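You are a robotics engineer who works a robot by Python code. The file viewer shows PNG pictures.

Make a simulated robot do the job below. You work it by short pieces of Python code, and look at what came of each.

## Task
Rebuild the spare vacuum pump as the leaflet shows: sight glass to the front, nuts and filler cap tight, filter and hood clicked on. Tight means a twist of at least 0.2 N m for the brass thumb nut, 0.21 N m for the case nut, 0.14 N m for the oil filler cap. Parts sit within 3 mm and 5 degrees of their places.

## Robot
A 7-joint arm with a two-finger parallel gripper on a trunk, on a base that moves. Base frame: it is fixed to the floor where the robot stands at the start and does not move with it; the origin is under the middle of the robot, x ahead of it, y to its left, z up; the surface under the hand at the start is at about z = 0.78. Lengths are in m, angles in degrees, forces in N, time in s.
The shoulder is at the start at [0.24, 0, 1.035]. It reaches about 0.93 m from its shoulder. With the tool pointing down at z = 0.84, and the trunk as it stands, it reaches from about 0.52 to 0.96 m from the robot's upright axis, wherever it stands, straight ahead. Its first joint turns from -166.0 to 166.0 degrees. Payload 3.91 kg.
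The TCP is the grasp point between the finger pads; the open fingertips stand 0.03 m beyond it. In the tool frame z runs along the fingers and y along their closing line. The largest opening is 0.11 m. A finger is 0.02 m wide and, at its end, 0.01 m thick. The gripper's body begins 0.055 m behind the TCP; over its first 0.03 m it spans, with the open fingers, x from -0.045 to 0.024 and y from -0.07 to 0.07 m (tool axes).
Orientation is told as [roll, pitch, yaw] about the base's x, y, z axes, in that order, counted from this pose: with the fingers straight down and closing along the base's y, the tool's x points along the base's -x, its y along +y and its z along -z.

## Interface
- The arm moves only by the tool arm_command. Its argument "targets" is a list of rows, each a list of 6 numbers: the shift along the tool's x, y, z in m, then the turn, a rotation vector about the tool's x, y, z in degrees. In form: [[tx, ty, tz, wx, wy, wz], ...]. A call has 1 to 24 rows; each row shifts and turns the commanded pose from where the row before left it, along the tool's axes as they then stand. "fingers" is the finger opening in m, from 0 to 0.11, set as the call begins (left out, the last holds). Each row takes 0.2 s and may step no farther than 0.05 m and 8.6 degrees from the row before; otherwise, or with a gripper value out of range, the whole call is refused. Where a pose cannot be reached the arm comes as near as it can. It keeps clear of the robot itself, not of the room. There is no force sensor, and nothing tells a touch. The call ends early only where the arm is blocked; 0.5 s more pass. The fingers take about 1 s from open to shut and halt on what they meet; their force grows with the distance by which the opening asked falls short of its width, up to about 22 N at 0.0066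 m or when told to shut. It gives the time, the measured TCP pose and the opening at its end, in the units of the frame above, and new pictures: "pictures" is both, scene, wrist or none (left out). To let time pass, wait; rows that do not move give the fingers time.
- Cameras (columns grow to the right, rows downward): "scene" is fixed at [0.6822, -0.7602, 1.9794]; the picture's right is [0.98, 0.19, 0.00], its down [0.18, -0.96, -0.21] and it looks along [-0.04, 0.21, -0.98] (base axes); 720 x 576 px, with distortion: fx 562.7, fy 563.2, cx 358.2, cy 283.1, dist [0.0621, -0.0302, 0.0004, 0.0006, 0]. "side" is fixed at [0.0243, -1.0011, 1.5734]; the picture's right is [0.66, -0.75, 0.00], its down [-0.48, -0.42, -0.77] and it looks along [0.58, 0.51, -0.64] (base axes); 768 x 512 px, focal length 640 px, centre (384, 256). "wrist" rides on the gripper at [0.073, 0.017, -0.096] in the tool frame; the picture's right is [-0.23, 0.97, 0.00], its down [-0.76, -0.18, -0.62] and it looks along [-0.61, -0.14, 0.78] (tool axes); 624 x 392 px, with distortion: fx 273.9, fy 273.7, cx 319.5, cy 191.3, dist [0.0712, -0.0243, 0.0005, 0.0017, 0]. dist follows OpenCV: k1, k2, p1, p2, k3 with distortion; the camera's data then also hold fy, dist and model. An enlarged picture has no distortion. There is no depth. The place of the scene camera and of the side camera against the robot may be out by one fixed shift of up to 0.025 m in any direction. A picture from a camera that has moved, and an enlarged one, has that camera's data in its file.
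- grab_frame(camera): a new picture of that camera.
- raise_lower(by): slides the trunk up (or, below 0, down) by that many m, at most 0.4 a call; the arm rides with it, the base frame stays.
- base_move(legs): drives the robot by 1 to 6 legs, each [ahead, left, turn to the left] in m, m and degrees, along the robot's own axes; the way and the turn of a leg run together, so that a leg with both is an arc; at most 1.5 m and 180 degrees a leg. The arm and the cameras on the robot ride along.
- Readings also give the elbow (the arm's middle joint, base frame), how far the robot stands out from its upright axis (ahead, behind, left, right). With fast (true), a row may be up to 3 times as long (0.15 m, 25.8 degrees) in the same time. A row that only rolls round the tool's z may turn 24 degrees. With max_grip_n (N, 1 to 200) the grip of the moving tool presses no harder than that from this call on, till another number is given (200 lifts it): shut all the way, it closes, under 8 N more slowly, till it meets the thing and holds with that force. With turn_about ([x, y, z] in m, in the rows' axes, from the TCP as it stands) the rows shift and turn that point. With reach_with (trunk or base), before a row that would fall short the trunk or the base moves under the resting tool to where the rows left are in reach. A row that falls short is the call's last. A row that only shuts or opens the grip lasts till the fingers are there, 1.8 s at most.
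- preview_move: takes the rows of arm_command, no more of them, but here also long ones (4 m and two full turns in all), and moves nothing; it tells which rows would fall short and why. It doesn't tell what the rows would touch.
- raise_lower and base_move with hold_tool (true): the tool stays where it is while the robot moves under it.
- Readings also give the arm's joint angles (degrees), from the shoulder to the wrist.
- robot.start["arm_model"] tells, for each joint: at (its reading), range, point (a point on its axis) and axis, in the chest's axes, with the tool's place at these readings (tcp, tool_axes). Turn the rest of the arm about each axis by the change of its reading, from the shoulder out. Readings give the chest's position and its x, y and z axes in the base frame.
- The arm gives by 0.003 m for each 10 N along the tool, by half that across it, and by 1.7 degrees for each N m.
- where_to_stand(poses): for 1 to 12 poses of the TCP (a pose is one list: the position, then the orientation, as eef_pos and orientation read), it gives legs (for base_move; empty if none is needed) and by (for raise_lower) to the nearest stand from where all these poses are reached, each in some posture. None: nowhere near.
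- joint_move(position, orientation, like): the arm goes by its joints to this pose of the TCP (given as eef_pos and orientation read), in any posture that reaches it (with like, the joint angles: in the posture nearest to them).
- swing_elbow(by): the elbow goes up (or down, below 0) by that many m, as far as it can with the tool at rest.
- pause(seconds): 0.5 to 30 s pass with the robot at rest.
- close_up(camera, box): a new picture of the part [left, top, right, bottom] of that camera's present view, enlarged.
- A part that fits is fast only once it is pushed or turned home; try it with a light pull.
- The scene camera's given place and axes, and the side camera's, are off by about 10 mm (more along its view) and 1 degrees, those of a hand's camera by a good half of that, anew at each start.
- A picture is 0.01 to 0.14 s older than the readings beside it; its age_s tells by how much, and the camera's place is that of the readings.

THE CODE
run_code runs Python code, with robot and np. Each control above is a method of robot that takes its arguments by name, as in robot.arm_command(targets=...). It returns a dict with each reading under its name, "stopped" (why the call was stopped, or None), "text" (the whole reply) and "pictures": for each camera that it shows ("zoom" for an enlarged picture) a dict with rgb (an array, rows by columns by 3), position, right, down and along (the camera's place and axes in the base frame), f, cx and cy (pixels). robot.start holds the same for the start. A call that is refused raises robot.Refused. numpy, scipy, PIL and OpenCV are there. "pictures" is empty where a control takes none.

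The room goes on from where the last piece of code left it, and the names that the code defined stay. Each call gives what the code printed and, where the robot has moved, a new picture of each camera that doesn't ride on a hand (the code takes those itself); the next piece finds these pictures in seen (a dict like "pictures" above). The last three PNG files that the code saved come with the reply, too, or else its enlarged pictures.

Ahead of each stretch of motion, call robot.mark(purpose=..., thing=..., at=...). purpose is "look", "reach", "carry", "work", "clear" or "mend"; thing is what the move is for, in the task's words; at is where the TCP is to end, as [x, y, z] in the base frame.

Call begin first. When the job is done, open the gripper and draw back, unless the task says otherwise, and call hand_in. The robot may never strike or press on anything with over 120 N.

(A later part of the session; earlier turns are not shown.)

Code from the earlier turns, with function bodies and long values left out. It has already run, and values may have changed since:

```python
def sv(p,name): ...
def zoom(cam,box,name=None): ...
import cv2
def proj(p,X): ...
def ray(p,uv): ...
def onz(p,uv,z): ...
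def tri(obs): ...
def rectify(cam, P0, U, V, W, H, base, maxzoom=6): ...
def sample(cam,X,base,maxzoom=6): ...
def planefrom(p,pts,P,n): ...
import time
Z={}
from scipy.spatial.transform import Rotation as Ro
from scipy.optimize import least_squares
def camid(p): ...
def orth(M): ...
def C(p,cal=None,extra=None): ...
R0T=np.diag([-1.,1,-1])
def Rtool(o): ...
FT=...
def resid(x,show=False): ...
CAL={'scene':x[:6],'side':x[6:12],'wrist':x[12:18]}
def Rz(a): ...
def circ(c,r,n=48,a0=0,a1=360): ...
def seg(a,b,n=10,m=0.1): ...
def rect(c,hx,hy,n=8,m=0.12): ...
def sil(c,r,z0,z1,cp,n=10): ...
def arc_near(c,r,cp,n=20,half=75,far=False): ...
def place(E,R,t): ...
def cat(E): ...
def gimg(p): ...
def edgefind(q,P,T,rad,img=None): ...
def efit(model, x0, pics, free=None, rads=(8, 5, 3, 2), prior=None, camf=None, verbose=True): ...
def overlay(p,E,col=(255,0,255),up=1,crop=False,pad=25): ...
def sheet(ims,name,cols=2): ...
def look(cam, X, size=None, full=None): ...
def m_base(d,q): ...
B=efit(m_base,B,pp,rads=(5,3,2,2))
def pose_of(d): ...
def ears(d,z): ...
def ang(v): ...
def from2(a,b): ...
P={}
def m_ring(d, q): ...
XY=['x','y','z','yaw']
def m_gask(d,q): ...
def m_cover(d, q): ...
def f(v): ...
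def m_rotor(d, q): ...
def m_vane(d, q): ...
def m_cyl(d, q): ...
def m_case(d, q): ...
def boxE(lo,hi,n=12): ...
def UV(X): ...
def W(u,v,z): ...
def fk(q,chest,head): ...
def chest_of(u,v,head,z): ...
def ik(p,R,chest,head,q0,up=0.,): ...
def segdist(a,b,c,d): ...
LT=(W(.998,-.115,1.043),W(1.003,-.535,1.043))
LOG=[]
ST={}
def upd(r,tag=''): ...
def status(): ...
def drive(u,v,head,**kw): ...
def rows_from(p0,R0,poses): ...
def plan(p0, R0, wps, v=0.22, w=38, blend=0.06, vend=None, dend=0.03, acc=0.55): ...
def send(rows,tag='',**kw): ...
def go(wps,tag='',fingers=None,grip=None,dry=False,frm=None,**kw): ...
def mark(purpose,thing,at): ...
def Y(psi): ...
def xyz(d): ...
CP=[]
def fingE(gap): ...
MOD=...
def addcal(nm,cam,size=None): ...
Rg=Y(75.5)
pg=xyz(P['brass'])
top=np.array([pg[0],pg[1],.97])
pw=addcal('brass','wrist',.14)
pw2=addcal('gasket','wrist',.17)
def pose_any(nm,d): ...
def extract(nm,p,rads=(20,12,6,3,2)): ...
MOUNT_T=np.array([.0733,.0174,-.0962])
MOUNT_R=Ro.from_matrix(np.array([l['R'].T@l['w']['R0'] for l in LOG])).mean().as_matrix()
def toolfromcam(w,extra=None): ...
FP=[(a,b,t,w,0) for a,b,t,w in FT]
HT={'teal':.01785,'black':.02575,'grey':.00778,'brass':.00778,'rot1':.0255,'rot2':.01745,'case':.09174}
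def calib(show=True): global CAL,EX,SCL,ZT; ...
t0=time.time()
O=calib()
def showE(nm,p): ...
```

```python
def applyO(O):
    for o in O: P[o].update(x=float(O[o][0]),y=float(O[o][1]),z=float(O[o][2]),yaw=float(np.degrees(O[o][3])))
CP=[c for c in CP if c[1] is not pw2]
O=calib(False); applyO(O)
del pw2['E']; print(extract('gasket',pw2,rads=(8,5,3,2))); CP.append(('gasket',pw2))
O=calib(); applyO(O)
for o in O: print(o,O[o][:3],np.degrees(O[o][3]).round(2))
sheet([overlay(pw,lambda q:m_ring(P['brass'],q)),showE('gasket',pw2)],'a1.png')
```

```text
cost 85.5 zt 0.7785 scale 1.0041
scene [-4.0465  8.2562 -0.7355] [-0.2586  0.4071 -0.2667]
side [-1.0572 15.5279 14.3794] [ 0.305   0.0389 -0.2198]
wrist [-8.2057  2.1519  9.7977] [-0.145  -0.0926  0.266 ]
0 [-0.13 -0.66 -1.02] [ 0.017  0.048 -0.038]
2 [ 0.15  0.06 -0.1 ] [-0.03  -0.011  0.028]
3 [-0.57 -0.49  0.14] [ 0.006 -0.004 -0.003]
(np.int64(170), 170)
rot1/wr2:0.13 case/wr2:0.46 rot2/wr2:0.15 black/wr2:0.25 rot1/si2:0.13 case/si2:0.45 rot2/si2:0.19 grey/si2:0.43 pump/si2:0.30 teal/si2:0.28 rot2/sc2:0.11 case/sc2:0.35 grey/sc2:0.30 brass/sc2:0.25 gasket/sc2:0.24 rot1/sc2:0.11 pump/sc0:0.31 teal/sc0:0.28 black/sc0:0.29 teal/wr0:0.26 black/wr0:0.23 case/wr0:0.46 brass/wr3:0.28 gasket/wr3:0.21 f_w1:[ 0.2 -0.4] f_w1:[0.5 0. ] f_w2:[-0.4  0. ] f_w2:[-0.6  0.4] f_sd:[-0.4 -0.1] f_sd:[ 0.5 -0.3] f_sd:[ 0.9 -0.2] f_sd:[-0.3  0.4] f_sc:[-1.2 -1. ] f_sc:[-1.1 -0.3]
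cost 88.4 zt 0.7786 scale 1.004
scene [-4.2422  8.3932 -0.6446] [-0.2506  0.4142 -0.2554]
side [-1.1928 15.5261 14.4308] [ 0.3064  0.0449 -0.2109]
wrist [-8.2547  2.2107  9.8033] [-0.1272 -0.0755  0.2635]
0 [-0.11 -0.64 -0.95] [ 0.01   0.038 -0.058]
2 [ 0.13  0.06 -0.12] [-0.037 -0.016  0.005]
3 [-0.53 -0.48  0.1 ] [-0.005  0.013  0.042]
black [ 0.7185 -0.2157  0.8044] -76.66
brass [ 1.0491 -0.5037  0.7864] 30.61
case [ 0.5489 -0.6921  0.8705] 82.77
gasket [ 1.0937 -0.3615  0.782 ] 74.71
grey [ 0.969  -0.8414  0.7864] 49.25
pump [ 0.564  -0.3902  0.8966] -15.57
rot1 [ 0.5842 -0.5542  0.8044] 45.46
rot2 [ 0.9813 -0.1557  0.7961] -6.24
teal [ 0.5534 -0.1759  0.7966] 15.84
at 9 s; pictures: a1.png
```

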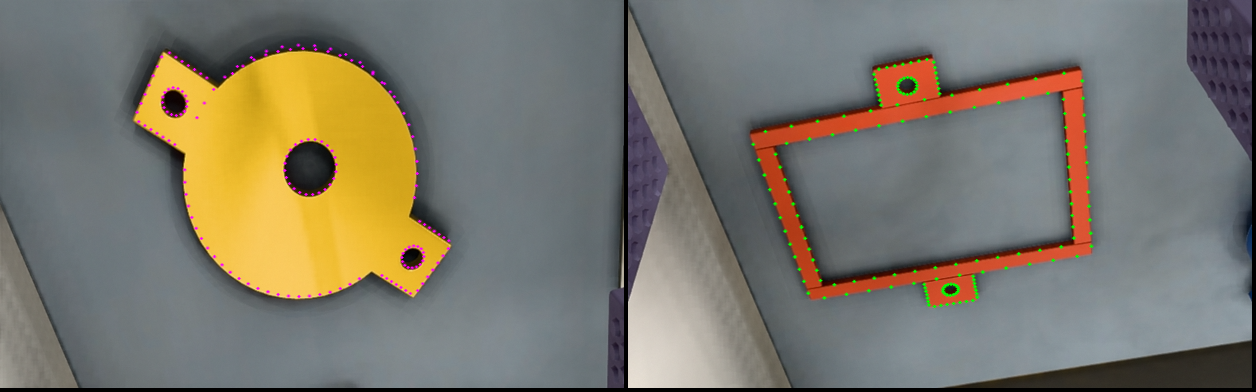

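```python
k_=1.004
NOS={'x','y','z','yaw','rx','ry','kind','angs'}
B.update(hL=.10802,hS=.08027,hs=.05754,a=.006,b=.0035,angs=0,sx=-.00598,sy=0,r=.003)
for nm in P:
    for k in P[nm]:
        if k not in NOS: P[nm][k]*=k_
for o in HT: HT[o]*=k_
for nm,p in CP: X,m,nr=p['E'][nm]; p['E'][nm]=(X*k_,m,nr)
def m_base(d,q):
    R,t=pose_of(d); cp=R.T@(q['position']-t); E=[]; z0=d.get('z0',0.); zg=d.get('zg',0.)
    for c,h,zz in (((d['L'],0),d['hL'],zg),((-d['L'],0),d['hL'],zg),((0,d['S']),d['hS'],z0),((0,-d['S']),d['hS'],z0)):
        if zz+.004<h-.019: E+=sil(c,d['r'],zz+.004,h-.019,cp,12)
        if zz==0: E.append(arc_near([*c,0],d['r'],cp,6,55))
        E+=sil(c,d['r'],h-.013,h-.005,cp,4); E.append(circ([*c,h],d['rt'],12))
    if z0<d['hs']-.004:
        cs_=np.array([d['sx'],d['sy'],0]); c2=cp-cs_; F=rect([0,0,d['hs']],d['a']-.0003,d['b']-.0003,4,.2); sx,sy=np.sign(c2[0]),np.sign(c2[1])
        for k in ((sx,-sy),(-sx,sy)): F.append(seg([k[0]*(d['a']-.0002),k[1]*(d['b']-.0002),z0],[k[0]*(d['a']-.0002),k[1]*(d['b']-.0002),d['hs']],8))
        E+=place(F,np.eye(3),cs_)
    return place(E,R,t)
MOD['pump']=m_base
def armclear():
    a,b,pts=fk(np.array(ST['joint angles']),ST['chest position'],ang(ST['chest axes'][0])); print('forearm to leaflet edge',np.round(segdist(pts[5],pts[3],*LT),3))
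pg=xyz(P['brass']); Rg=Y(P['brass']['yaw']+45)
mark('reach','brass plate',[pg[0],pg[1],.81])
upd(robot.swing_elbow(by=.2),'elbow'); armclear()
go([(np.array([pg[0],pg[1],.865]),Rg)],'near brass'); armclear()
pw=addcal('brass','wrist',.13); sheet([overlay(pw,lambda q:m_ring(P['brass'],q))],'a1.png')
```

```text
t=10.4 p=[1.0459, -0.5072, 0.9698] uv=[ 1.144 -0.205  0.97 ] o=[0.0, 0.0, 75.4] gap=0.0921 q=[-12.6, 123.2, 146.0, 74.4, 33.2, 58.6, 66.3] elbow=[ 0.839 -0.099  1.338] stop=None
forearm to leaflet edge [0.184 0.186]
4 rows
t=11.7 p=[1.0476, -0.5045, 0.8668] uv=[ 1.145 -0.202  0.867] o=[0.1, 0.0, 75.5] gap=0.0921 q=[-18.3, 107.3, 134.3, 72.0, 54.3, 57.3, 57.1] elbow=[ 0.864 -0.056  1.25 ] stop=None
forearm to leaflet edge [0.101 0.322]
at 12 s; pictures: scene, side, a1.png
```

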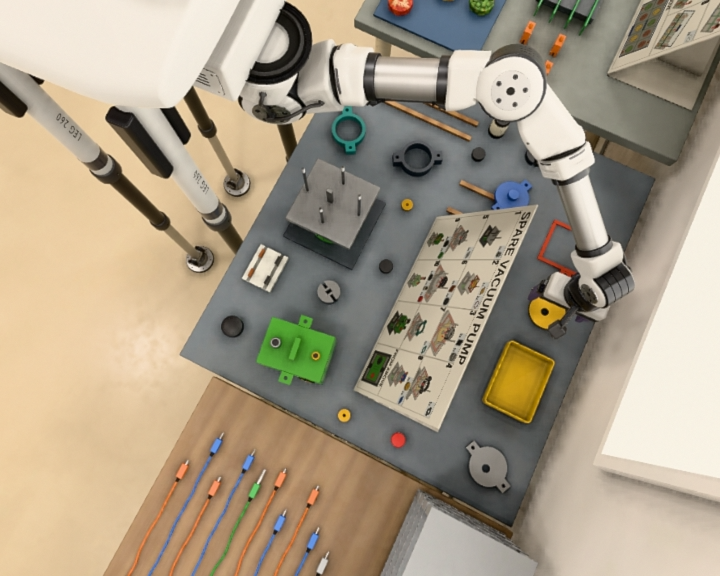

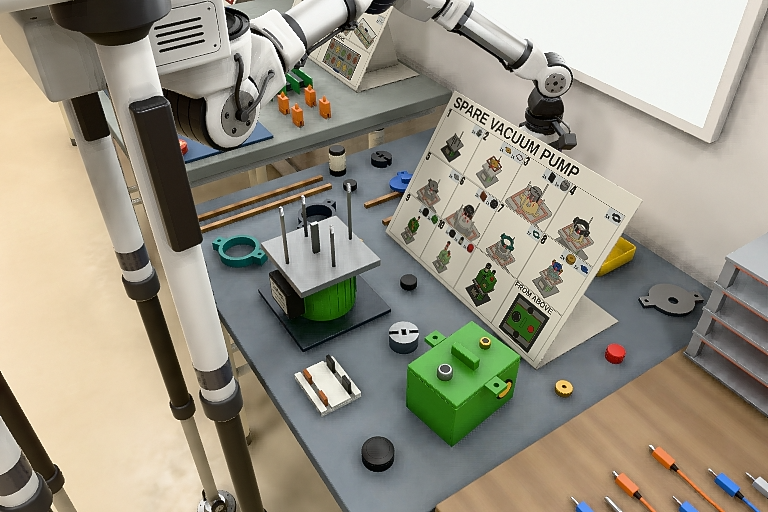

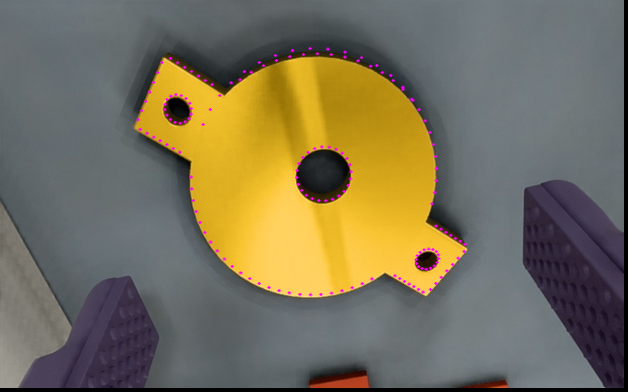

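```python
def fix_tool(items,rads=(8,5,3,2),sp=.002,sr=.07,verbose=True):
    # items: [(model(q), wrist picture)], things of known place -> best tool pose
    pics=[p for m,p in items]; mods={id(p['rgb']):m for m,p in items}
    ex=lambda d:np.r_[d['cx'],d['cy'],d['cz'],np.radians([d['rx_'],d['ry_'],d['rz_']])]
    d=efit(lambda d,q:mods[id(q['rgb'])](q),dict(cx=0,cy=0,cz=0,rx_=0,ry_=0,rz_=0),pics,rads=rads,camf=lambda p,d:C(p,extra=ex(d)),prior=dict(cx=sp,cy=sp,cz=sp,rx_=sr/3,ry_=sr/3,rz_=sr),verbose=verbose)
    ST['p'],ST['R']=toolfromcam(ST['w'],ex(d)); ST['ex']=ex(d); print('tool',ST['p'],'rpy',Ro.from_matrix(ST['R']@R0T).as_euler('xyz',degrees=True).round(2),'minus reading',((ST['p']-ST['eef_pos'])*1000).round(1))
def M(nm,**kw): return lambda q:MOD[nm]({**P[nm],**kw},q)
O=calib(False); applyO(O)
fix_tool([(M('brass'),pw)])
def ik3(p,R,q3):
    ch,h=ST['chest position'],ang(ST['chest axes'][0]); q0=np.array(ST['joint angles'])
    def f(q):
        a,b,pts=fk(q,ch,h); return np.r_[(a-p)*1000,Ro.from_matrix(b@R.T).as_rotvec()*300,q[2]-q3]
    q=least_squares(f,q0).x; return q,fk(q,ch,h)[2]
pg=xyz(P['brass'])
for q3 in (146,134,125,115,105,95):
    q,pts=ik3(np.array([pg[0],pg[1],.81]),Rg,q3); print(q3,UV(pts[3]),np.round(segdist(pts[5],pts[3],*LT),3))
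sheet([zoom('side',[400,0,600,133])['rgb']],'a1.png')
```

```text
cost 93.6 zt 0.7788 scale 0.9999
scene [-4.1899  8.2935 -0.6313] [-0.2534  0.417  -0.2552]
side [-1.1927 15.3902 14.5597] [ 0.3088  0.0479 -0.2122]
wrist [-8.2188  2.197   9.8803] [-0.1293 -0.0729  0.2657]
0 [-0.03 -0.67 -0.83] [ 0.005  0.034 -0.059]
2 [0.16 0.06 0.01] [-0.038 -0.018  0.004]
3 [-0.47 -0.51  0.27] [-0.003  0.009  0.039]
5 [-0.34 -0.47 -0.53] [0.027 0.014 0.031]
fit [(155, 0.14)] {'cx': 0.00067, 'cy': -0.00042, 'cz': -0.00036, 'rx_': -0.0, 'ry_': 0.33, 'rz_': 0.08}
tool [ 1.048  -0.5038  0.8665] rpy [ 0.39  0.18 75.52] minus reading [ 0.4  0.7 -0.3]
146 [ 0.876 -0.092  1.229] [0.07 0.39]
134 [ 0.871 -0.062  1.204] [0.061 0.407]
125 [ 0.867 -0.043  1.181] [0.051 0.441]
115 [ 0.86  -0.026  1.15 ] [0.038 0.458]
105 [ 0.852 -0.016  1.116] [0.022 0.475]
95 [ 0.844 -0.014  1.081] [0.006 0.475]
at 12 s; pictures: a1.png
```

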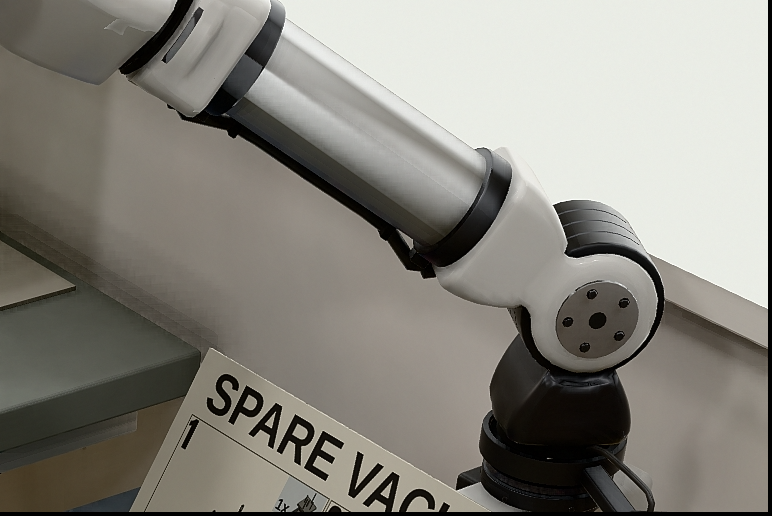

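```python
def fix_tool(items,rads=(8,5,3,2),verbose=False):
    pics=[p for m,p in items]; mods={id(p['rgb']):m for m,p in items}
    Rm=Ro.from_matrix(np.array([toolfromcam(ST['w'])[1],Rtool(ST['orientation'])])).mean().as_matrix(); r0=np.degrees(Ro.from_matrix(Rm@toolfromcam(ST['w'])[1].T).as_rotvec())
    ex=lambda d:np.r_[d['cx'],d['cy'],d['cz'],np.radians([d['rx_'],d['ry_'],d['rz_']])]
    d=efit(lambda d,q:mods[id(q['rgb'])](q),dict(cx=0,cy=0,cz=0,rx_=r0[0],ry_=r0[1],rz_=r0[2]),pics,free=['cx','cy','cz','rz_'],rads=rads,camf=lambda p,d:C(p,extra=ex(d)),verbose=verbose)
    ST['p'],ST['R']=toolfromcam(ST['w'],ex(d)); ST['ex']=ex(d); print('tool',ST['p'],'rpy',Ro.from_matrix(ST['R']@R0T).as_euler('xyz',degrees=True).round(2),'minus reading',((ST['p']-ST['eef_pos'])*1000).round(1))
def grip(f,tag='grip',**kw): return upd(robot.arm_command(targets=[[0,0,0,0,0,0]],fingers=f,**kw),tag)
fix_tool([(M('brass'),pw)]); frm=(ST['p'],ST['R'])
tg=np.array([pg[0],pg[1],ZT+.031]); mark('reach','brass plate',tg)
upd(robot.swing_elbow(by=.05),'elbow'); armclear()
go([(tg,Rg)],'at brass',frm=frm,vend=.06,dend=.01); armclear()
pw=addcal('brass','wrist',.12); fix_tool([(M('brass'),pw)]); print((ST['p']-tg)*1000)
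sheet([overlay(C(pw,extra=ST['ex']),M('brass'))],'a1.png')
```

```text
tool [ 1.0476 -0.5039  0.8665] rpy [ 0.09  0.04 75.49] minus reading [-0.   0.6 -0.3]
t=12.6 p=[1.0478, -0.5045, 0.867] uv=[ 1.145 -0.202  0.867] o=[0.0, 0.0, 75.4] gap=0.0921 q=[-12.7, 111.8, 145.7, 72.1, 41.5, 52.1, 62.7] elbow=[ 0.863 -0.091  1.272] stop=None
forearm to leaflet edge [0.107 0.288]
4 rows
t=13.6 p=[1.05, -0.5045, 0.8105] uv=[ 1.147 -0.202  0.81 ] o=[-0.1, -0.3, 76.0] gap=0.0921 q=[-15.9, 102.0, 137.8, 68.1, 55.0, 53.5, 57.2] elbow=[ 0.872 -0.071  1.212] stop=None
forearm to leaflet edge [0.064 0.407]
tool [ 1.0506 -0.5044  0.811 ] rpy [-0.11 -0.19 76.01] minus reading [0.6 0.1 0.5]
[ 1.443  -0.6675  1.1881]
at 14 s; pictures: scene, side, a1.png
```

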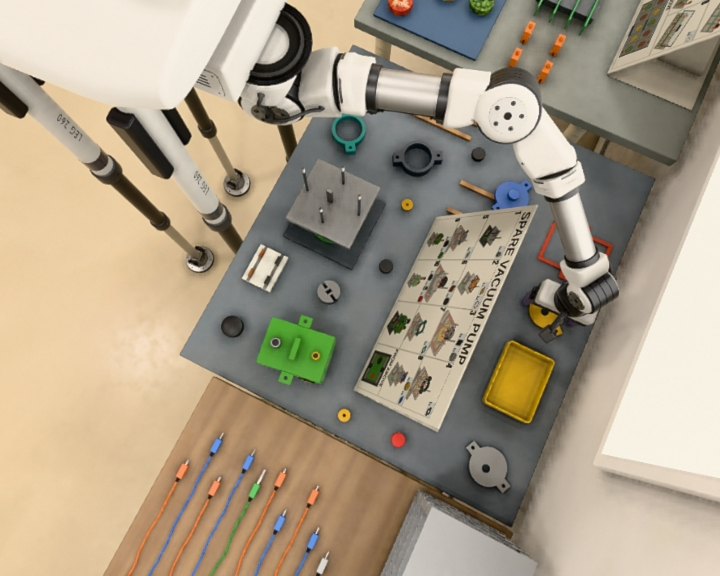

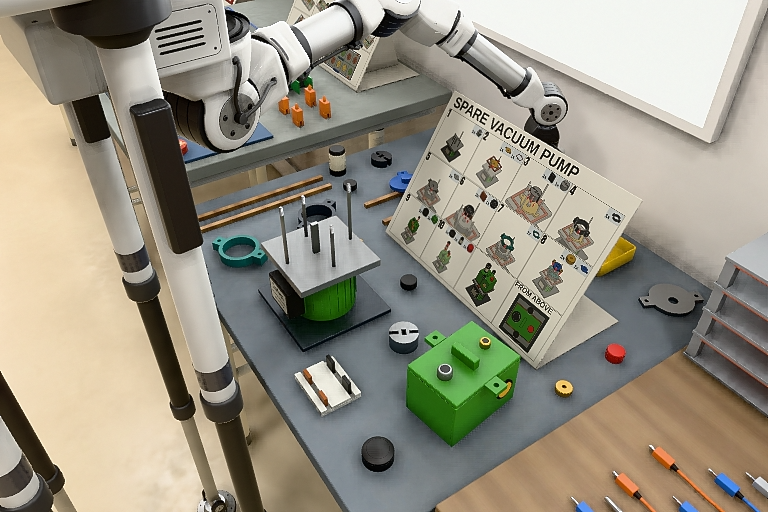

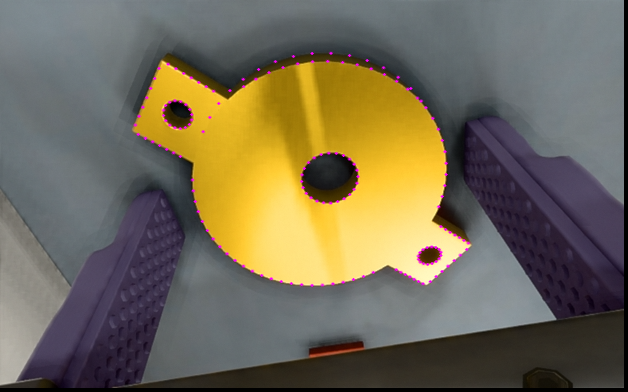

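```python
w=robot.grab_frame(camera='wrist'); print(w['text'], w['pictures']['wrist']['position']-ST['w']['position'])
def nudge(dw,fingers=None,dyaw=0,n=1,tag='nudge',R=None,**kw):
    R0=ST['R']; R1=R if R is not None else Rz(dyaw)@R0; rv=Ro.from_matrix(R1@R0.T).as_rotvec()
    poses=[(np.array(dw)*(i+1)/n,Ro.from_rotvec(rv*(i+1)/n).as_matrix()@R0) for i in range(n)]
    if fingers is not None: kw['fingers']=fingers
    return send(rows_from(np.zeros(3),R0,poses),tag,**kw)
nudge(tg-ST['p']+[0,0,.0003],fingers=0.0,n=4); armclear()
pw=look('wrist',pg,.12); sheet([pw['rgb']],'a1.png')
```

```text
taken [0. 0. 0.]
t=15.3 p=[1.0498, -0.5022, 0.8114] uv=[ 1.147 -0.199  0.811] o=[-0.1, -0.3, 76.0] gap=0.0729 q=[-18.8, 99.1, 131.5, 68.0, 62.4, 56.9, 54.8] elbow=[ 0.872 -0.056  1.196] stop=None
forearm to leaflet edge [0.06  0.424]
at 15 s; pictures: scene, side, a1.png
```

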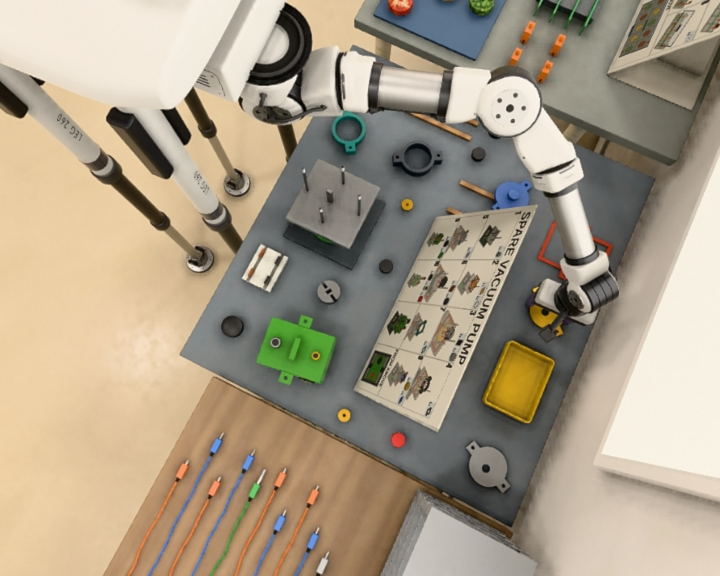

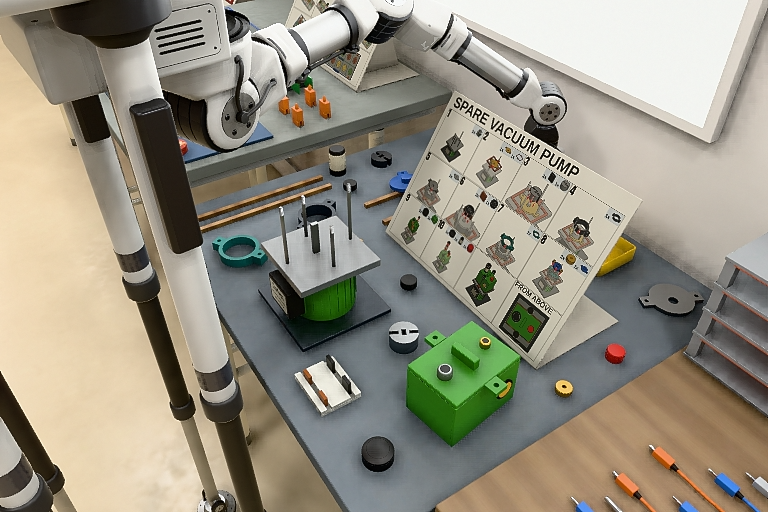

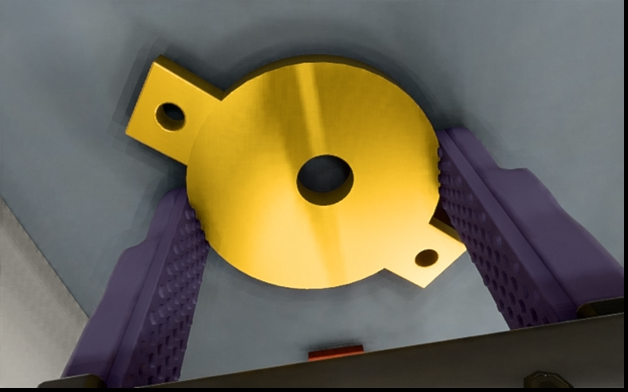

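```python
def inhand(nm,guess,pics=None,free=('x','y','z','yaw','rx','ry'),rads=(10,6,3,2),size=.12,verbose=True,model=None):
    # pose of the held part in the upright tool frame (x ahead at yaw 0, z up, origin TCP), from the hand camera alone
    pt,Rt=toolfromcam(ST['w']); Ru=Rt@R0T
    if pics is None: pics=[look('wrist',pt+Ru@xyz(guess),size)]
    def camf(p,d):
        q=dict(C(p)); q.update(position=Ru.T@(q['position']-pt),right=Ru.T@q['right'],down=Ru.T@q['down'],along=Ru.T@q['along']); return q
    mod=model or MOD[nm]; d=efit(mod,{**P[nm],'rx':0,'ry':0,**guess},pics,free=list(free),rads=rads,camf=camf,verbose=verbose)
    return d,[overlay(camf(p,d),lambda q:mod(d,q)) for p in pics]
H,ims=inhand('brass',dict(x=0,y=0,z=-.0245,yaw=-45.3))
pu=xyz(B); Rp=Y(B['yaw']+45)
SB=(.07,-.2,-15.7)
b=ST['robot x, y, heading']
def preposed(p,R,stand):   # where the tool must be now so that the drive to the stand brings it to p,R
    b=ST['robot x, y, heading']; h0=ang(ST['chest axes'][0]); T=Rz(h0-stand[2]); return np.array([b[0],b[1],0])+T@(p-W(stand[0],stand[1],0)),T@R
hov=pu+[0,0,.108+.03+.03]
p1,R1=preposed(hov,Rp,SB); print(UV(p1))
mark('carry','brass plate',hov)
p0=ST['p'].copy()
go([(np.array([p0[0],p0[1],1.125]),ST['R']),(W(.95,-.21,1.125),None),(p1,R1)],'carry brass')
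drive(*SB)
H,i2=inhand('brass',H)
sheet(ims+i2,'a1.png')
```

```text
fit [(157, 0.13)] {'x': -0.00091, 'y': 7e-05, 'z': -0.02358, 'yaw': -45.23, 'rx': -0.18, 'ry': -0.02}
[ 0.868 -0.172  1.065]
15 rows
t=18.7 p=[0.7886, -0.3971, 1.0599] uv=[ 0.867 -0.169  1.06 ] o=[-0.3, 0.2, 33.1] gap=0.0729 q=[-65.0, 102.2, 77.2, 132.9, 72.4, 90.6, 65.7] elbow=[0.687 0.145 1.248] stop=None
t=20.7 p=[0.5638, -0.3883, 1.0608] uv=[ 0.648 -0.221  1.061] o=[-0.2, 0.2, 29.2] gap=0.0729 q=[-65.0, 102.2, 77.2, 133.0, 72.3, 90.6, 65.6] elbow=[0.489 0.107 1.249] stop=None
base [ 0.072 -0.195  0.   ] -15.4 chest [0.1498, -0.2468, 1.1661] [-0.681, 0.001] [0.633, 0.34, 0.368, 0.34]
fit [(161, 0.21)] {'x': -0.00091, 'y': 5e-05, 'z': -0.02367, 'yaw': -45.22, 'rx': -0.06, 'ry': 0.0}
at 21 s; pictures: scene, side, a1.png
```

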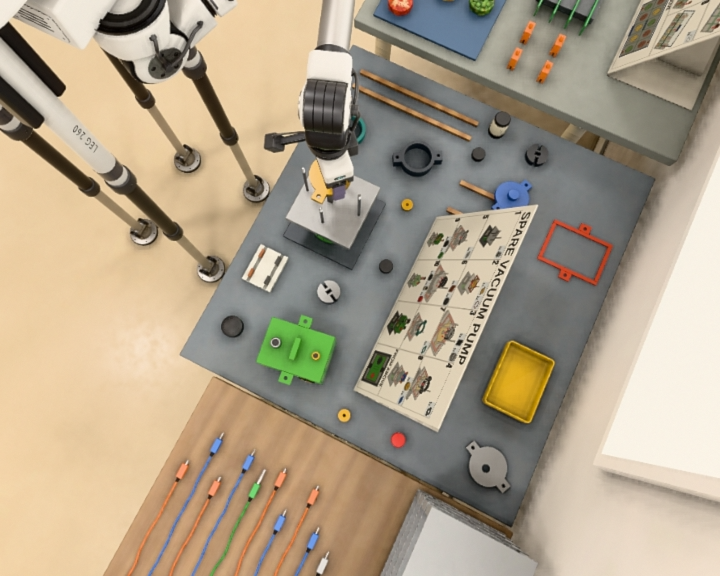

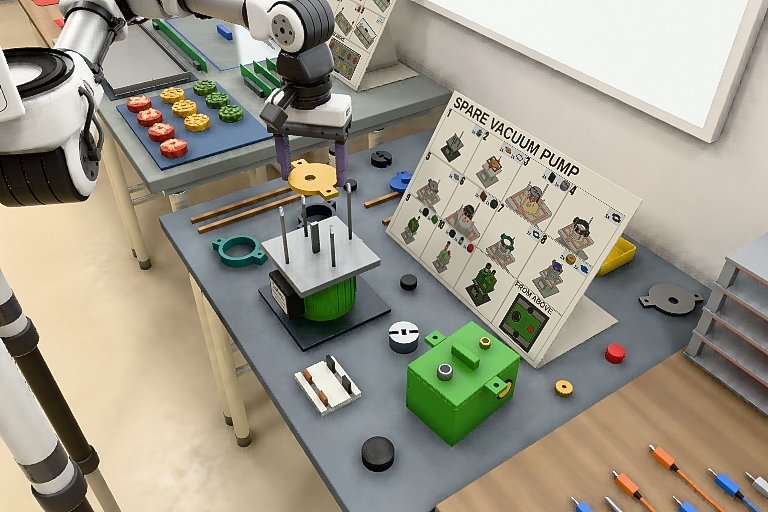

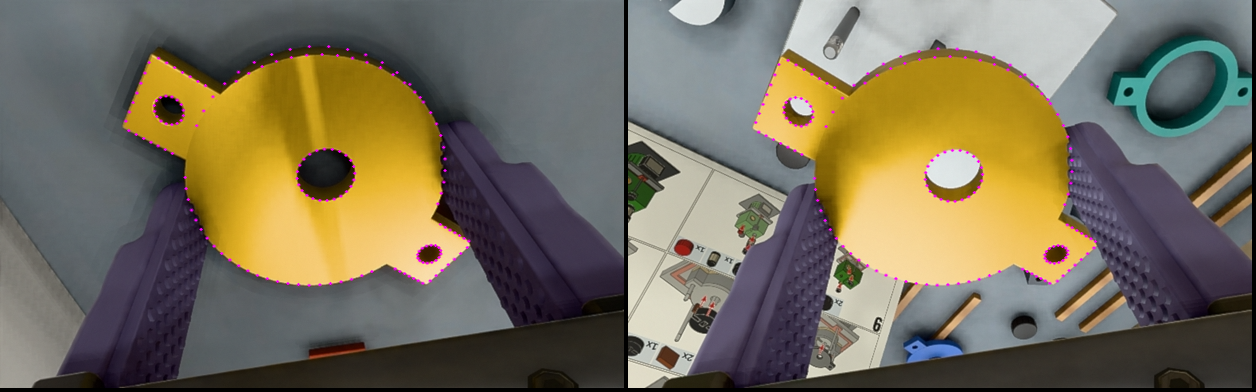

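```python
def toworld(Hd,p=None,R=None):
    p=ST['p'] if p is None else p; Ru=(ST['R'] if R is None else R)@R0T; Rl,tl=pose_of(Hd); Rw=Ru@Rl; t=p+Ru@tl
    yaw=ang(Rw[:,0]); e=Ro.from_matrix(Rw@Rz(-yaw)).as_euler('xyz',degrees=True)
    return {**Hd,'x':t[0],'y':t[1],'z':t[2],'yaw':yaw+e[2],'rx':e[0],'ry':e[1]}
def inpump(d):
    r=Rz(-B['yaw'])@(xyz(d)-xyz(B)); return f"mm {np.round(r*1000,2)} dyaw {((d['yaw']-B['yaw']+180)%360-180):.2f} tilt {d.get('rx',0):.2f} {d.get('ry',0):.2f}"
pp_=[addcal('pump','side',.17),addcal('pump','scene')]; pwp=addcal('pump','wrist',.16); pwt=addcal('teal','wrist',.12); pwr=addcal('rot1','wrist',.1)
O=calib(False); applyO(O)
fix_tool([(M('pump'),pwp),(M('teal'),pwt),(M('rot1'),pwr)],verbose=True)
Dw=toworld(H); print('wrist:',inpump(Dw))
pp=[look('side',xyz(Dw)),look('scene',xyz(Dw))]
Df=efit(m_ring,Dw,pp,free=XY,rads=(5,3,2)); print('fixed:',inpump(Df))
sheet([overlay(C(pwp,extra=ST['ex']),M('pump'))]+[overlay(p,lambda q:m_ring(Df,q)+m_base(B,q),crop=600) for p in pp],'a1.png',3)
```

```text
cost 145.5 zt 0.7787 scale 1.0001
scene [-5.1581  8.7718 -0.5525] [-0.2232  0.4545 -0.2546]
side [-1.4965 15.6326 14.287 ] [ 0.3161  0.0486 -0.2046]
wrist [-8.4291  2.2001  9.7708] [-0.129  -0.0356  0.2895]
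0 [-0.2  -0.46 -0.81] [-0.008  0.046 -0.06 ]
2 [ 0.08  0.22 -0.12] [-0.056  0.001 -0.005]
3 [-0.55 -0.37  0.17] [0.007 0.009 0.029]
5 [-0.46 -0.25 -0.72] [0.032 0.018 0.027]
7 [ 0.26 -1.81  1.15] [ 0.072 -0.015  0.039]
10 [-0.63 -0.55 -0.39] [ 0.069 -0.025 -0.011]
fit [(79, 0.38), (185, 0.18), (90, 0.16)] {'cx': -0.00078, 'cy': -0.00036, 'cz': -0.00037, 'rz_': -0.01}
tool [ 0.5649 -0.3882  1.0609] rpy [-0.22  0.27 29.24] minus reading [1.1 0.1 0.1]
wrist: mm [ -0.22   1.29 140.38] dyaw -0.42 tilt -0.37 0.10
fit [(147, 0.25), (81, 0.38)] {'x': 0.56425, 'y': -0.38895, 'z': 1.03763, 'yaw': -15.96}
fixed: mm [  0.09   1.13 140.82] dyaw -0.39 tilt -0.37 0.10
at 21 s; pictures: a1.png
```

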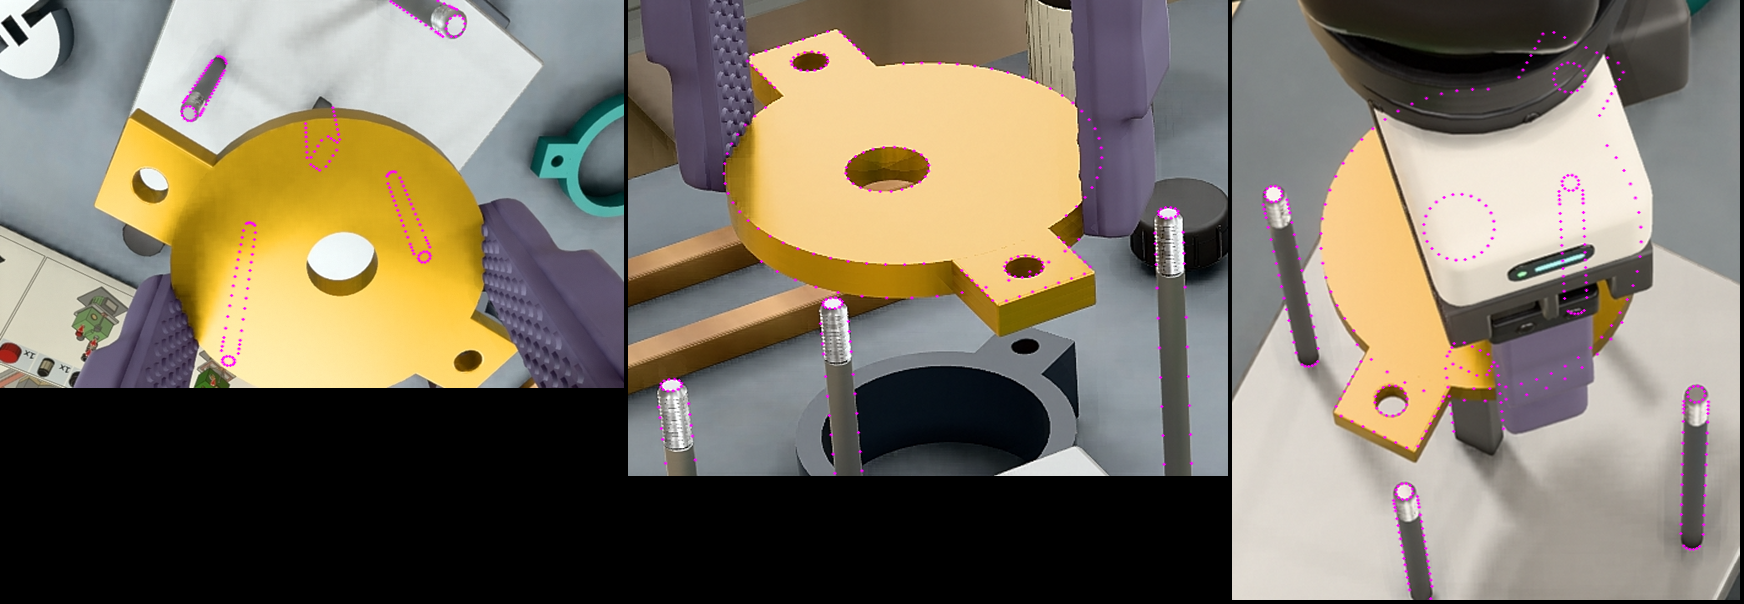

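```python
CP=[c for c in CP if not(c[1]['id']=='wrist' and c[1]['li']==7)]
def retire(nm):
    global CP
    P[nm+'_0']=dict(P[nm]); MOD[nm+'_0']=MOD.get(nm)
    if nm in HT: HT[nm+'_0']=HT.pop(nm)
    for i,(n_,p) in enumerate(CP):
        if n_==nm: p['E'][nm+'_0']=p['E'][nm]; CP[i]=(nm+'_0',p)
retire('brass'); O=calib(False); applyO(O)
def PW(x,y,z): return xyz(B)+Rz(B['yaw'])@np.array([x,y,z])
def toolfor(Hd,loc,dyaw=0):
    Rl,tl=pose_of(Hd); Ru=Rz(B['yaw']+dyaw)@Rl.T; return PW(*loc)-Ru@tl,Ru@R0T
def heldfix(nm,Hd,cams=('side','scene'),size=None,rads=(5,3,2),model=None):
    # tool pose from the held part as the fixed cameras see it
    mod=model or MOD[nm]; Dw=toworld(Hd); pp=[look(c,xyz(Dw),size) for c in cams]; Df=efit(mod,Dw,pp,free=XY,rads=rads,verbose=False)
    return Df,[overlay(p,lambda q:mod(Df,q),crop=420) for p in pp]
def settool(Hd,Df):
    Rl,tl=pose_of(Hd); Rw,t=pose_of(Df); Ru=Rw@Rl.T; ST['R']=Ru@R0T; ST['p']=t-Ru@tl
def meanpose(*D):
    d=dict(D[0])
    for k in ('x','y','z','yaw','rx','ry'): d[k]=float(np.mean([e[k] for e in D]))
    return d
def measure(nm,statics=('pump',),size=None,wsize=.15,hsize=.12,cams=('side','scene'),name='a1.png',use='both',hfree=('x','y','z','yaw','rx','ry')):
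    global H
    H,ims=inhand(nm,H,rads=(5,3,2),size=hsize,free=hfree)
    its=[(M(s),look('wrist',xyz(P[s])+([0,0,.06] if s=='pump' else 0),wsize if s=='pump' else .12)) for s in statics]
    fix_tool(its); Dw=toworld(H); print('wrist:',inpump(Dw))
    Df,i2=heldfix(nm,H,cams,size); print('fixed:',inpump(Df))
    D={'both':meanpose(Dw,Df),'wrist':Dw,'fixed':Df}[use]; settool(H,D)
    q=C(its[0][1],extra=ST['ex']); sheet([overlay(q,lambda q:M(statics[0])(q)+MOD[nm](Dw,q))]+i2,name,3); return D
D=measure('brass',('pump','teal'))
p1,R1=toolfor(H,(0,0,.0806+.003+.0078)); mark('carry','brass plate',toolfor(H,(0,0,.0078))[0])
go([(p1,R1)],'hover',vend=.05,dend=.008)
D=measure('brass',('pump','teal'))
```

```text
cost 135.0 zt 0.7788 scale 1.0001
scene [-5.1657  8.6814 -0.5683] [-0.228   0.4599 -0.2435]
side [-1.6478 15.5469 14.3664] [ 0.3174  0.0612 -0.1994]
wrist [-8.3456  2.1845  9.8526] [-0.1333 -0.0484  0.2973]
0 [-0.11 -0.48 -0.75] [-0.006  0.041 -0.059]
2 [ 0.08  0.19 -0.01] [-0.052 -0.002 -0.003]
3 [-0.48 -0.51  0.32] [0.002 0.004 0.03 ]
5 [-0.36 -0.41 -0.54] [0.028 0.015 0.03 ]
10 [-0.52 -0.61 -0.28] [ 0.07  -0.023 -0.009]
fit [(161, 0.19)] {'x': -0.00094, 'y': -3e-05, 'z': -0.02362, 'yaw': -45.25, 'rx': -0.03, 'ry': 0.0}
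tool [ 0.565  -0.3882  1.0609] rpy [-0.22  0.27 29.26] minus reading [1.2 0.1 0.1]
wrist: mm [ -0.15   1.19 140.43] dyaw -0.41 tilt -0.35 0.11
fixed: mm [  0.08   1.13 140.79] dyaw -0.38 tilt -0.35 0.11
4 rows
t=21.8 p=[0.5632, -0.3909, 1.011] uv=[ 0.648 -0.224  1.011] o=[0.0, 0.2, 29.6] gap=0.0729 q=[-64.2, 99.4, 84.7, 135.0, 79.4, 86.9, 63.7] elbow=[0.497 0.108 1.228] stop=None
fit [(160, 0.2)] {'x': -0.00091, 'y': 2e-05, 'z': -0.02365, 'yaw': -45.2, 'rx': 0.06, 'ry': -0.06}
tool [ 0.5637 -0.39    1.0113] rpy [-0.05  0.23 29.76] minus reading [0.5 0.9 0.3]
wrist: mm [-0.95 -0.8  90.82] dyaw 0.14 tilt -0.08 0.16
fixed: mm [-0.94 -0.88 91.3 ] dyaw 0.20 tilt -0.08 0.16
at 22 s; pictures: scene, side, a1.png
```

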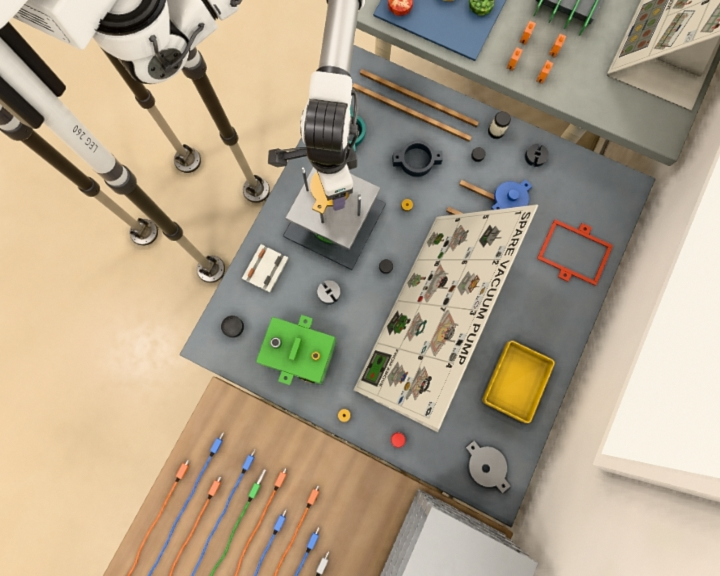

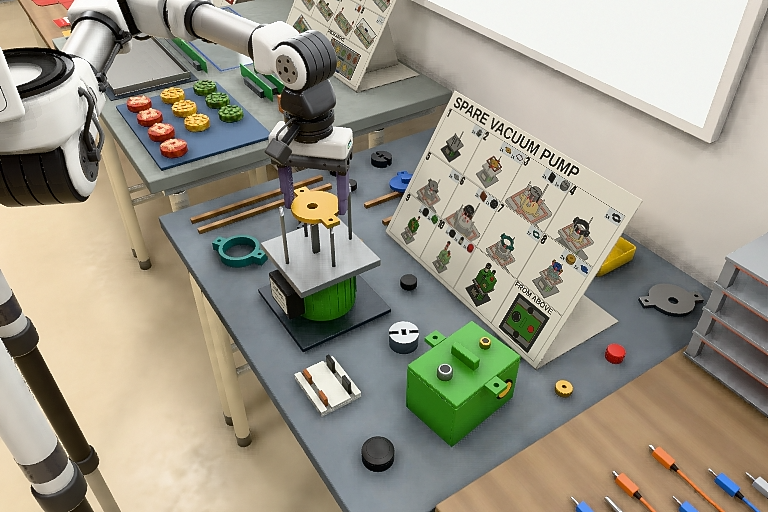

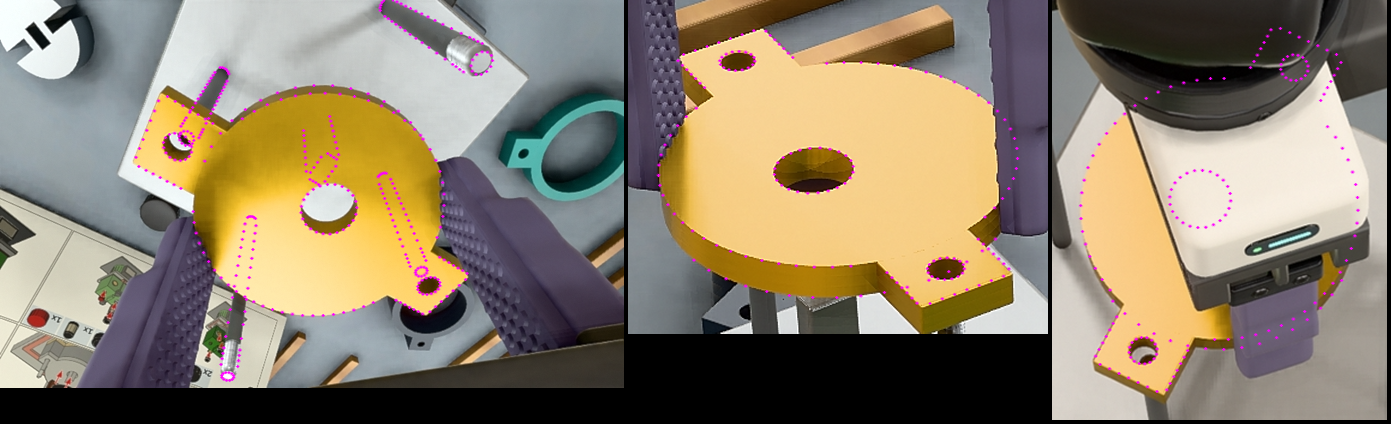

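```python
def slide(Hd,zs,dyaw=0,loc=(0,0),tag='slide',**kw):
    poses=[toolfor(Hd,(loc[0],loc[1],z),dyaw) for z in zs]; return send(rows_from(ST['p'],ST['R'],poses),tag,**kw)
slide(H,[.0905,.0885,.086,.083,.079,.074])
D=measure('brass',('pump','teal'))
```

```text
t=23.4 p=[0.5655, -0.3886, 0.9933] uv=[ 0.65  -0.221  0.993] o=[0.2, -0.4, 29.7] gap=0.0729 q=[-63.8, 98.7, 87.6, 135.2, 82.4, 85.9, 63.3] elbow=[0.498 0.107 1.221] stop=None
fit [(157, 0.16)] {'x': -0.00089, 'y': 0.0, 'z': -0.02371, 'yaw': -45.2, 'rx': -0.04, 'ry': -0.14}
tool [ 0.5656 -0.389   0.9945] rpy [ 0.15 -0.31 29.75] minus reading [ 0.1 -0.4  1.2]
wrist: mm [ 0.71  0.91 73.94] dyaw 0.12 tilt 0.32 -0.33
fixed: mm [ 0.75  0.8  73.96] dyaw 0.11 tilt 0.32 -0.33
at 23 s; pictures: scene, side, a1.png
```

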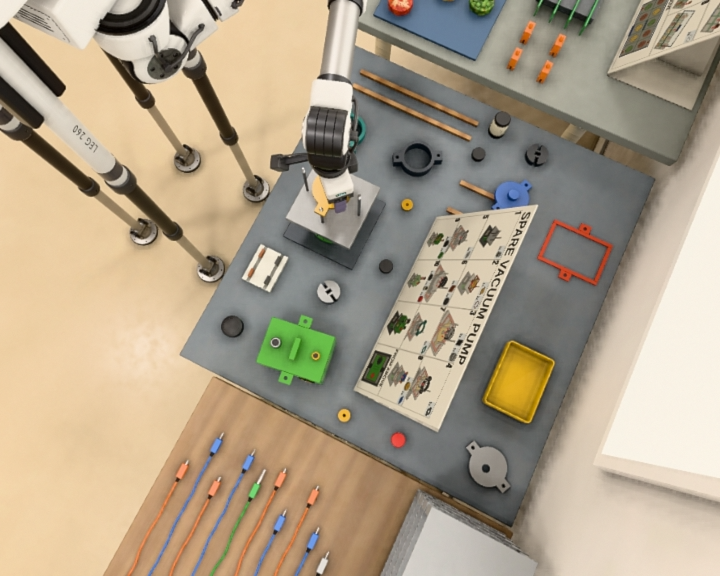

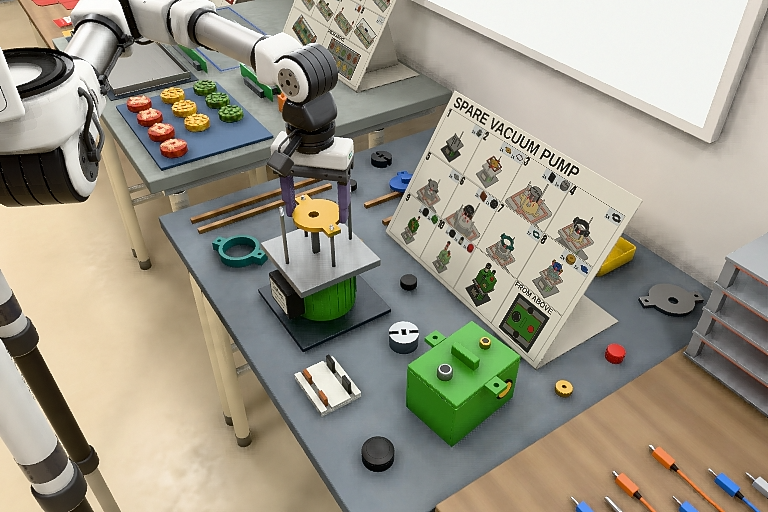

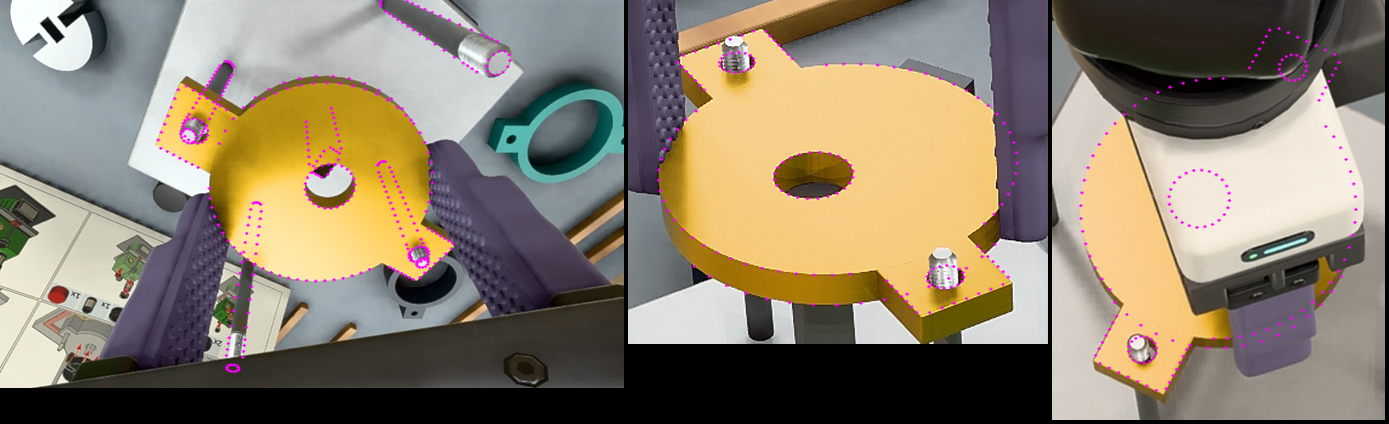

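```python
slide(H,[.069,.061,.051,.040,.029,.020,.014,.010,.008,.0073])
D=measure('brass',('teal','rot1'))
```

```text
t=25.6 p=[0.5651, -0.3887, 0.9279] uv=[ 0.649 -0.221  0.928] o=[-0.1, 0.0, 29.3] gap=0.0729 q=[-62.8, 94.3, 97.8, 135.2, 92.5, 81.3, 62.9] elbow=[0.508 0.105 1.189] stop=None
fit [(138, 0.2)] {'x': -0.00095, 'y': 1e-05, 'z': -0.02366, 'yaw': -45.27, 'rx': -0.07, 'ry': 0.12}
tool [ 0.5643 -0.3898  0.9285] rpy [-0.14  0.16 29.2 ] minus reading [-0.8 -1.1  0.6]
wrist: mm [-0.44 -0.51  7.92] dyaw -0.49 tilt -0.32 0.14
fixed: mm [-0.11 -0.52  8.13] dyaw -0.43 tilt -0.32 0.14
at 26 s; pictures: scene, side, a1.png
```

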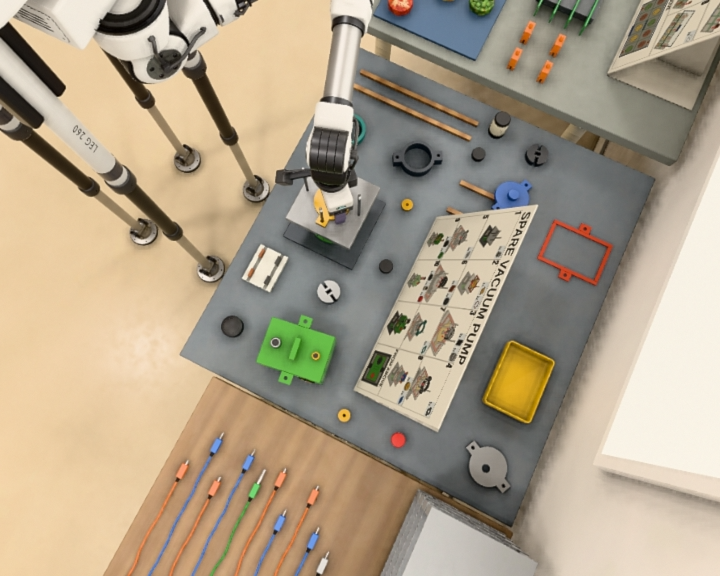

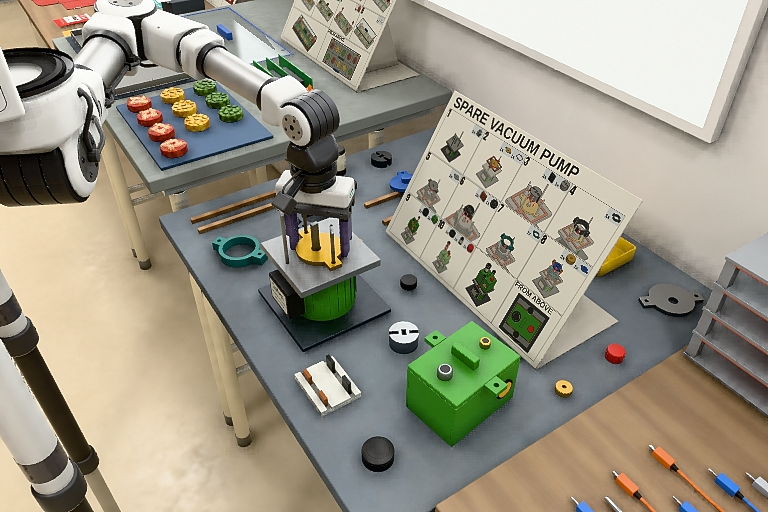

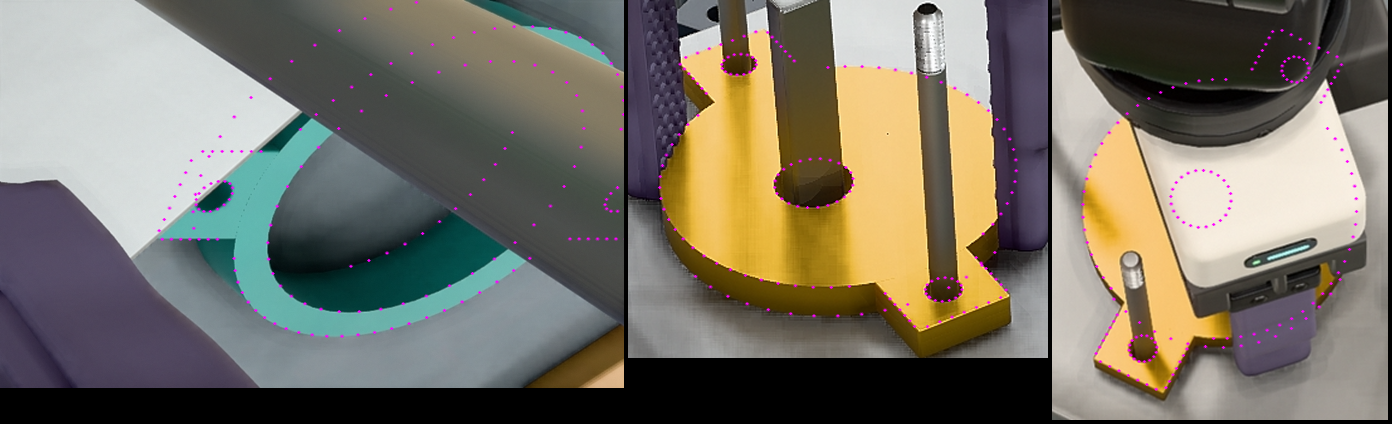

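```python
P['brass']={**D,'rx':0,'ry':0}; B['z0']=.008
def release(f,thing,n=2):
    mark('clear',thing,ST['p']); p,R=ST['p'],ST['R']
    r=robot.arm_command(targets=[[0,0,0,0,0,0]],fingers=f); upd(r,'release')
release(.088,'brass plate')
G=P['gasket']; psi=G['yaw']-90; Rg=Y(psi); pg=xyz(G)+Rz(psi)@np.array([-.033,0,0]); pg[2]=ZT+.030
SA=(.27,-.195,-15.5)
p1,R1=preposed(np.array([pg[0],pg[1],1.10]),Rg,SA); print(UV(p1))
mark('reach','gasket',pg); p0=ST['p'].copy()
go([(np.array([p0[0],p0[1],1.10]),ST['R'],.04),(p1,R1)],'to gasket')
drive(*SA)
go([(pg+[0,0,.05],Rg)],'above gasket',fingers=.11); armclear()
pw=look('wrist',xyz(G),.17); fix_tool([(M('gasket'),pw)],rads=(6,4,3,2),verbose=True)
sheet([overlay(C(pw,extra=ST['ex']),M('gasket'))],'a1.png')
```

```text
t=26.5 p=[0.5653, -0.3892, 0.9277] uv=[ 0.65  -0.222  0.928] o=[0.0, 0.0, 29.3] gap=0.0876 q=[-62.7, 94.4, 97.9, 135.1, 92.5, 81.3, 62.8] elbow=[0.51  0.103 1.188] stop=None
[ 0.92  -0.054  1.1  ]
13 rows
t=29.7 p=[0.8702, -0.2993, 1.1004] uv=[ 0.919 -0.053  1.1  ] o=[0.0, 0.0, -15.4] gap=0.0882 q=[-47.3, 99.8, 82.0, 66.8, 84.0, 101.2, 159.0] elbow=[0.58  0.039 1.234] stop=None
t=31.6 p=[1.0662, -0.3555, 1.1005] uv=[ 1.123 -0.054  1.1  ] o=[-0.1, 0.2, -15.4] gap=0.0882 q=[-47.3, 99.8, 82.0, 66.7, 83.9, 101.2, 159.1] elbow=[0.779 0.041 1.232] stop=None
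base [ 0.272 -0.198  0.   ] -15.9 chest [0.3464, -0.3035, 1.1665] [-0.681, 0.001] [0.895, 0.34, 0.34, 0.34]
7 rows
t=33.4 p=[1.0638, -0.3511, 0.8572] uv=[ 1.119 -0.05   0.857] o=[0.0, -0.1, -15.4] gap=0.1103 q=[-49.0, 82.1, 95.2, 70.1, 95.8, 82.4, 157.9] elbow=[0.777 0.049 1.114] stop=None
forearm to leaflet edge [0.101 0.271]
fit [(165, 0.12)] {'cx': 0.00059, 'cy': 0.00088, 'cz': 4e-05, 'rz_': 0.14}
tool [ 1.0638 -0.3514  0.8575] rpy [  0.    -0.05 -15.35] minus reading [-0.  -0.3  0.3]
at 33 s; pictures: scene, side, a1.png
```

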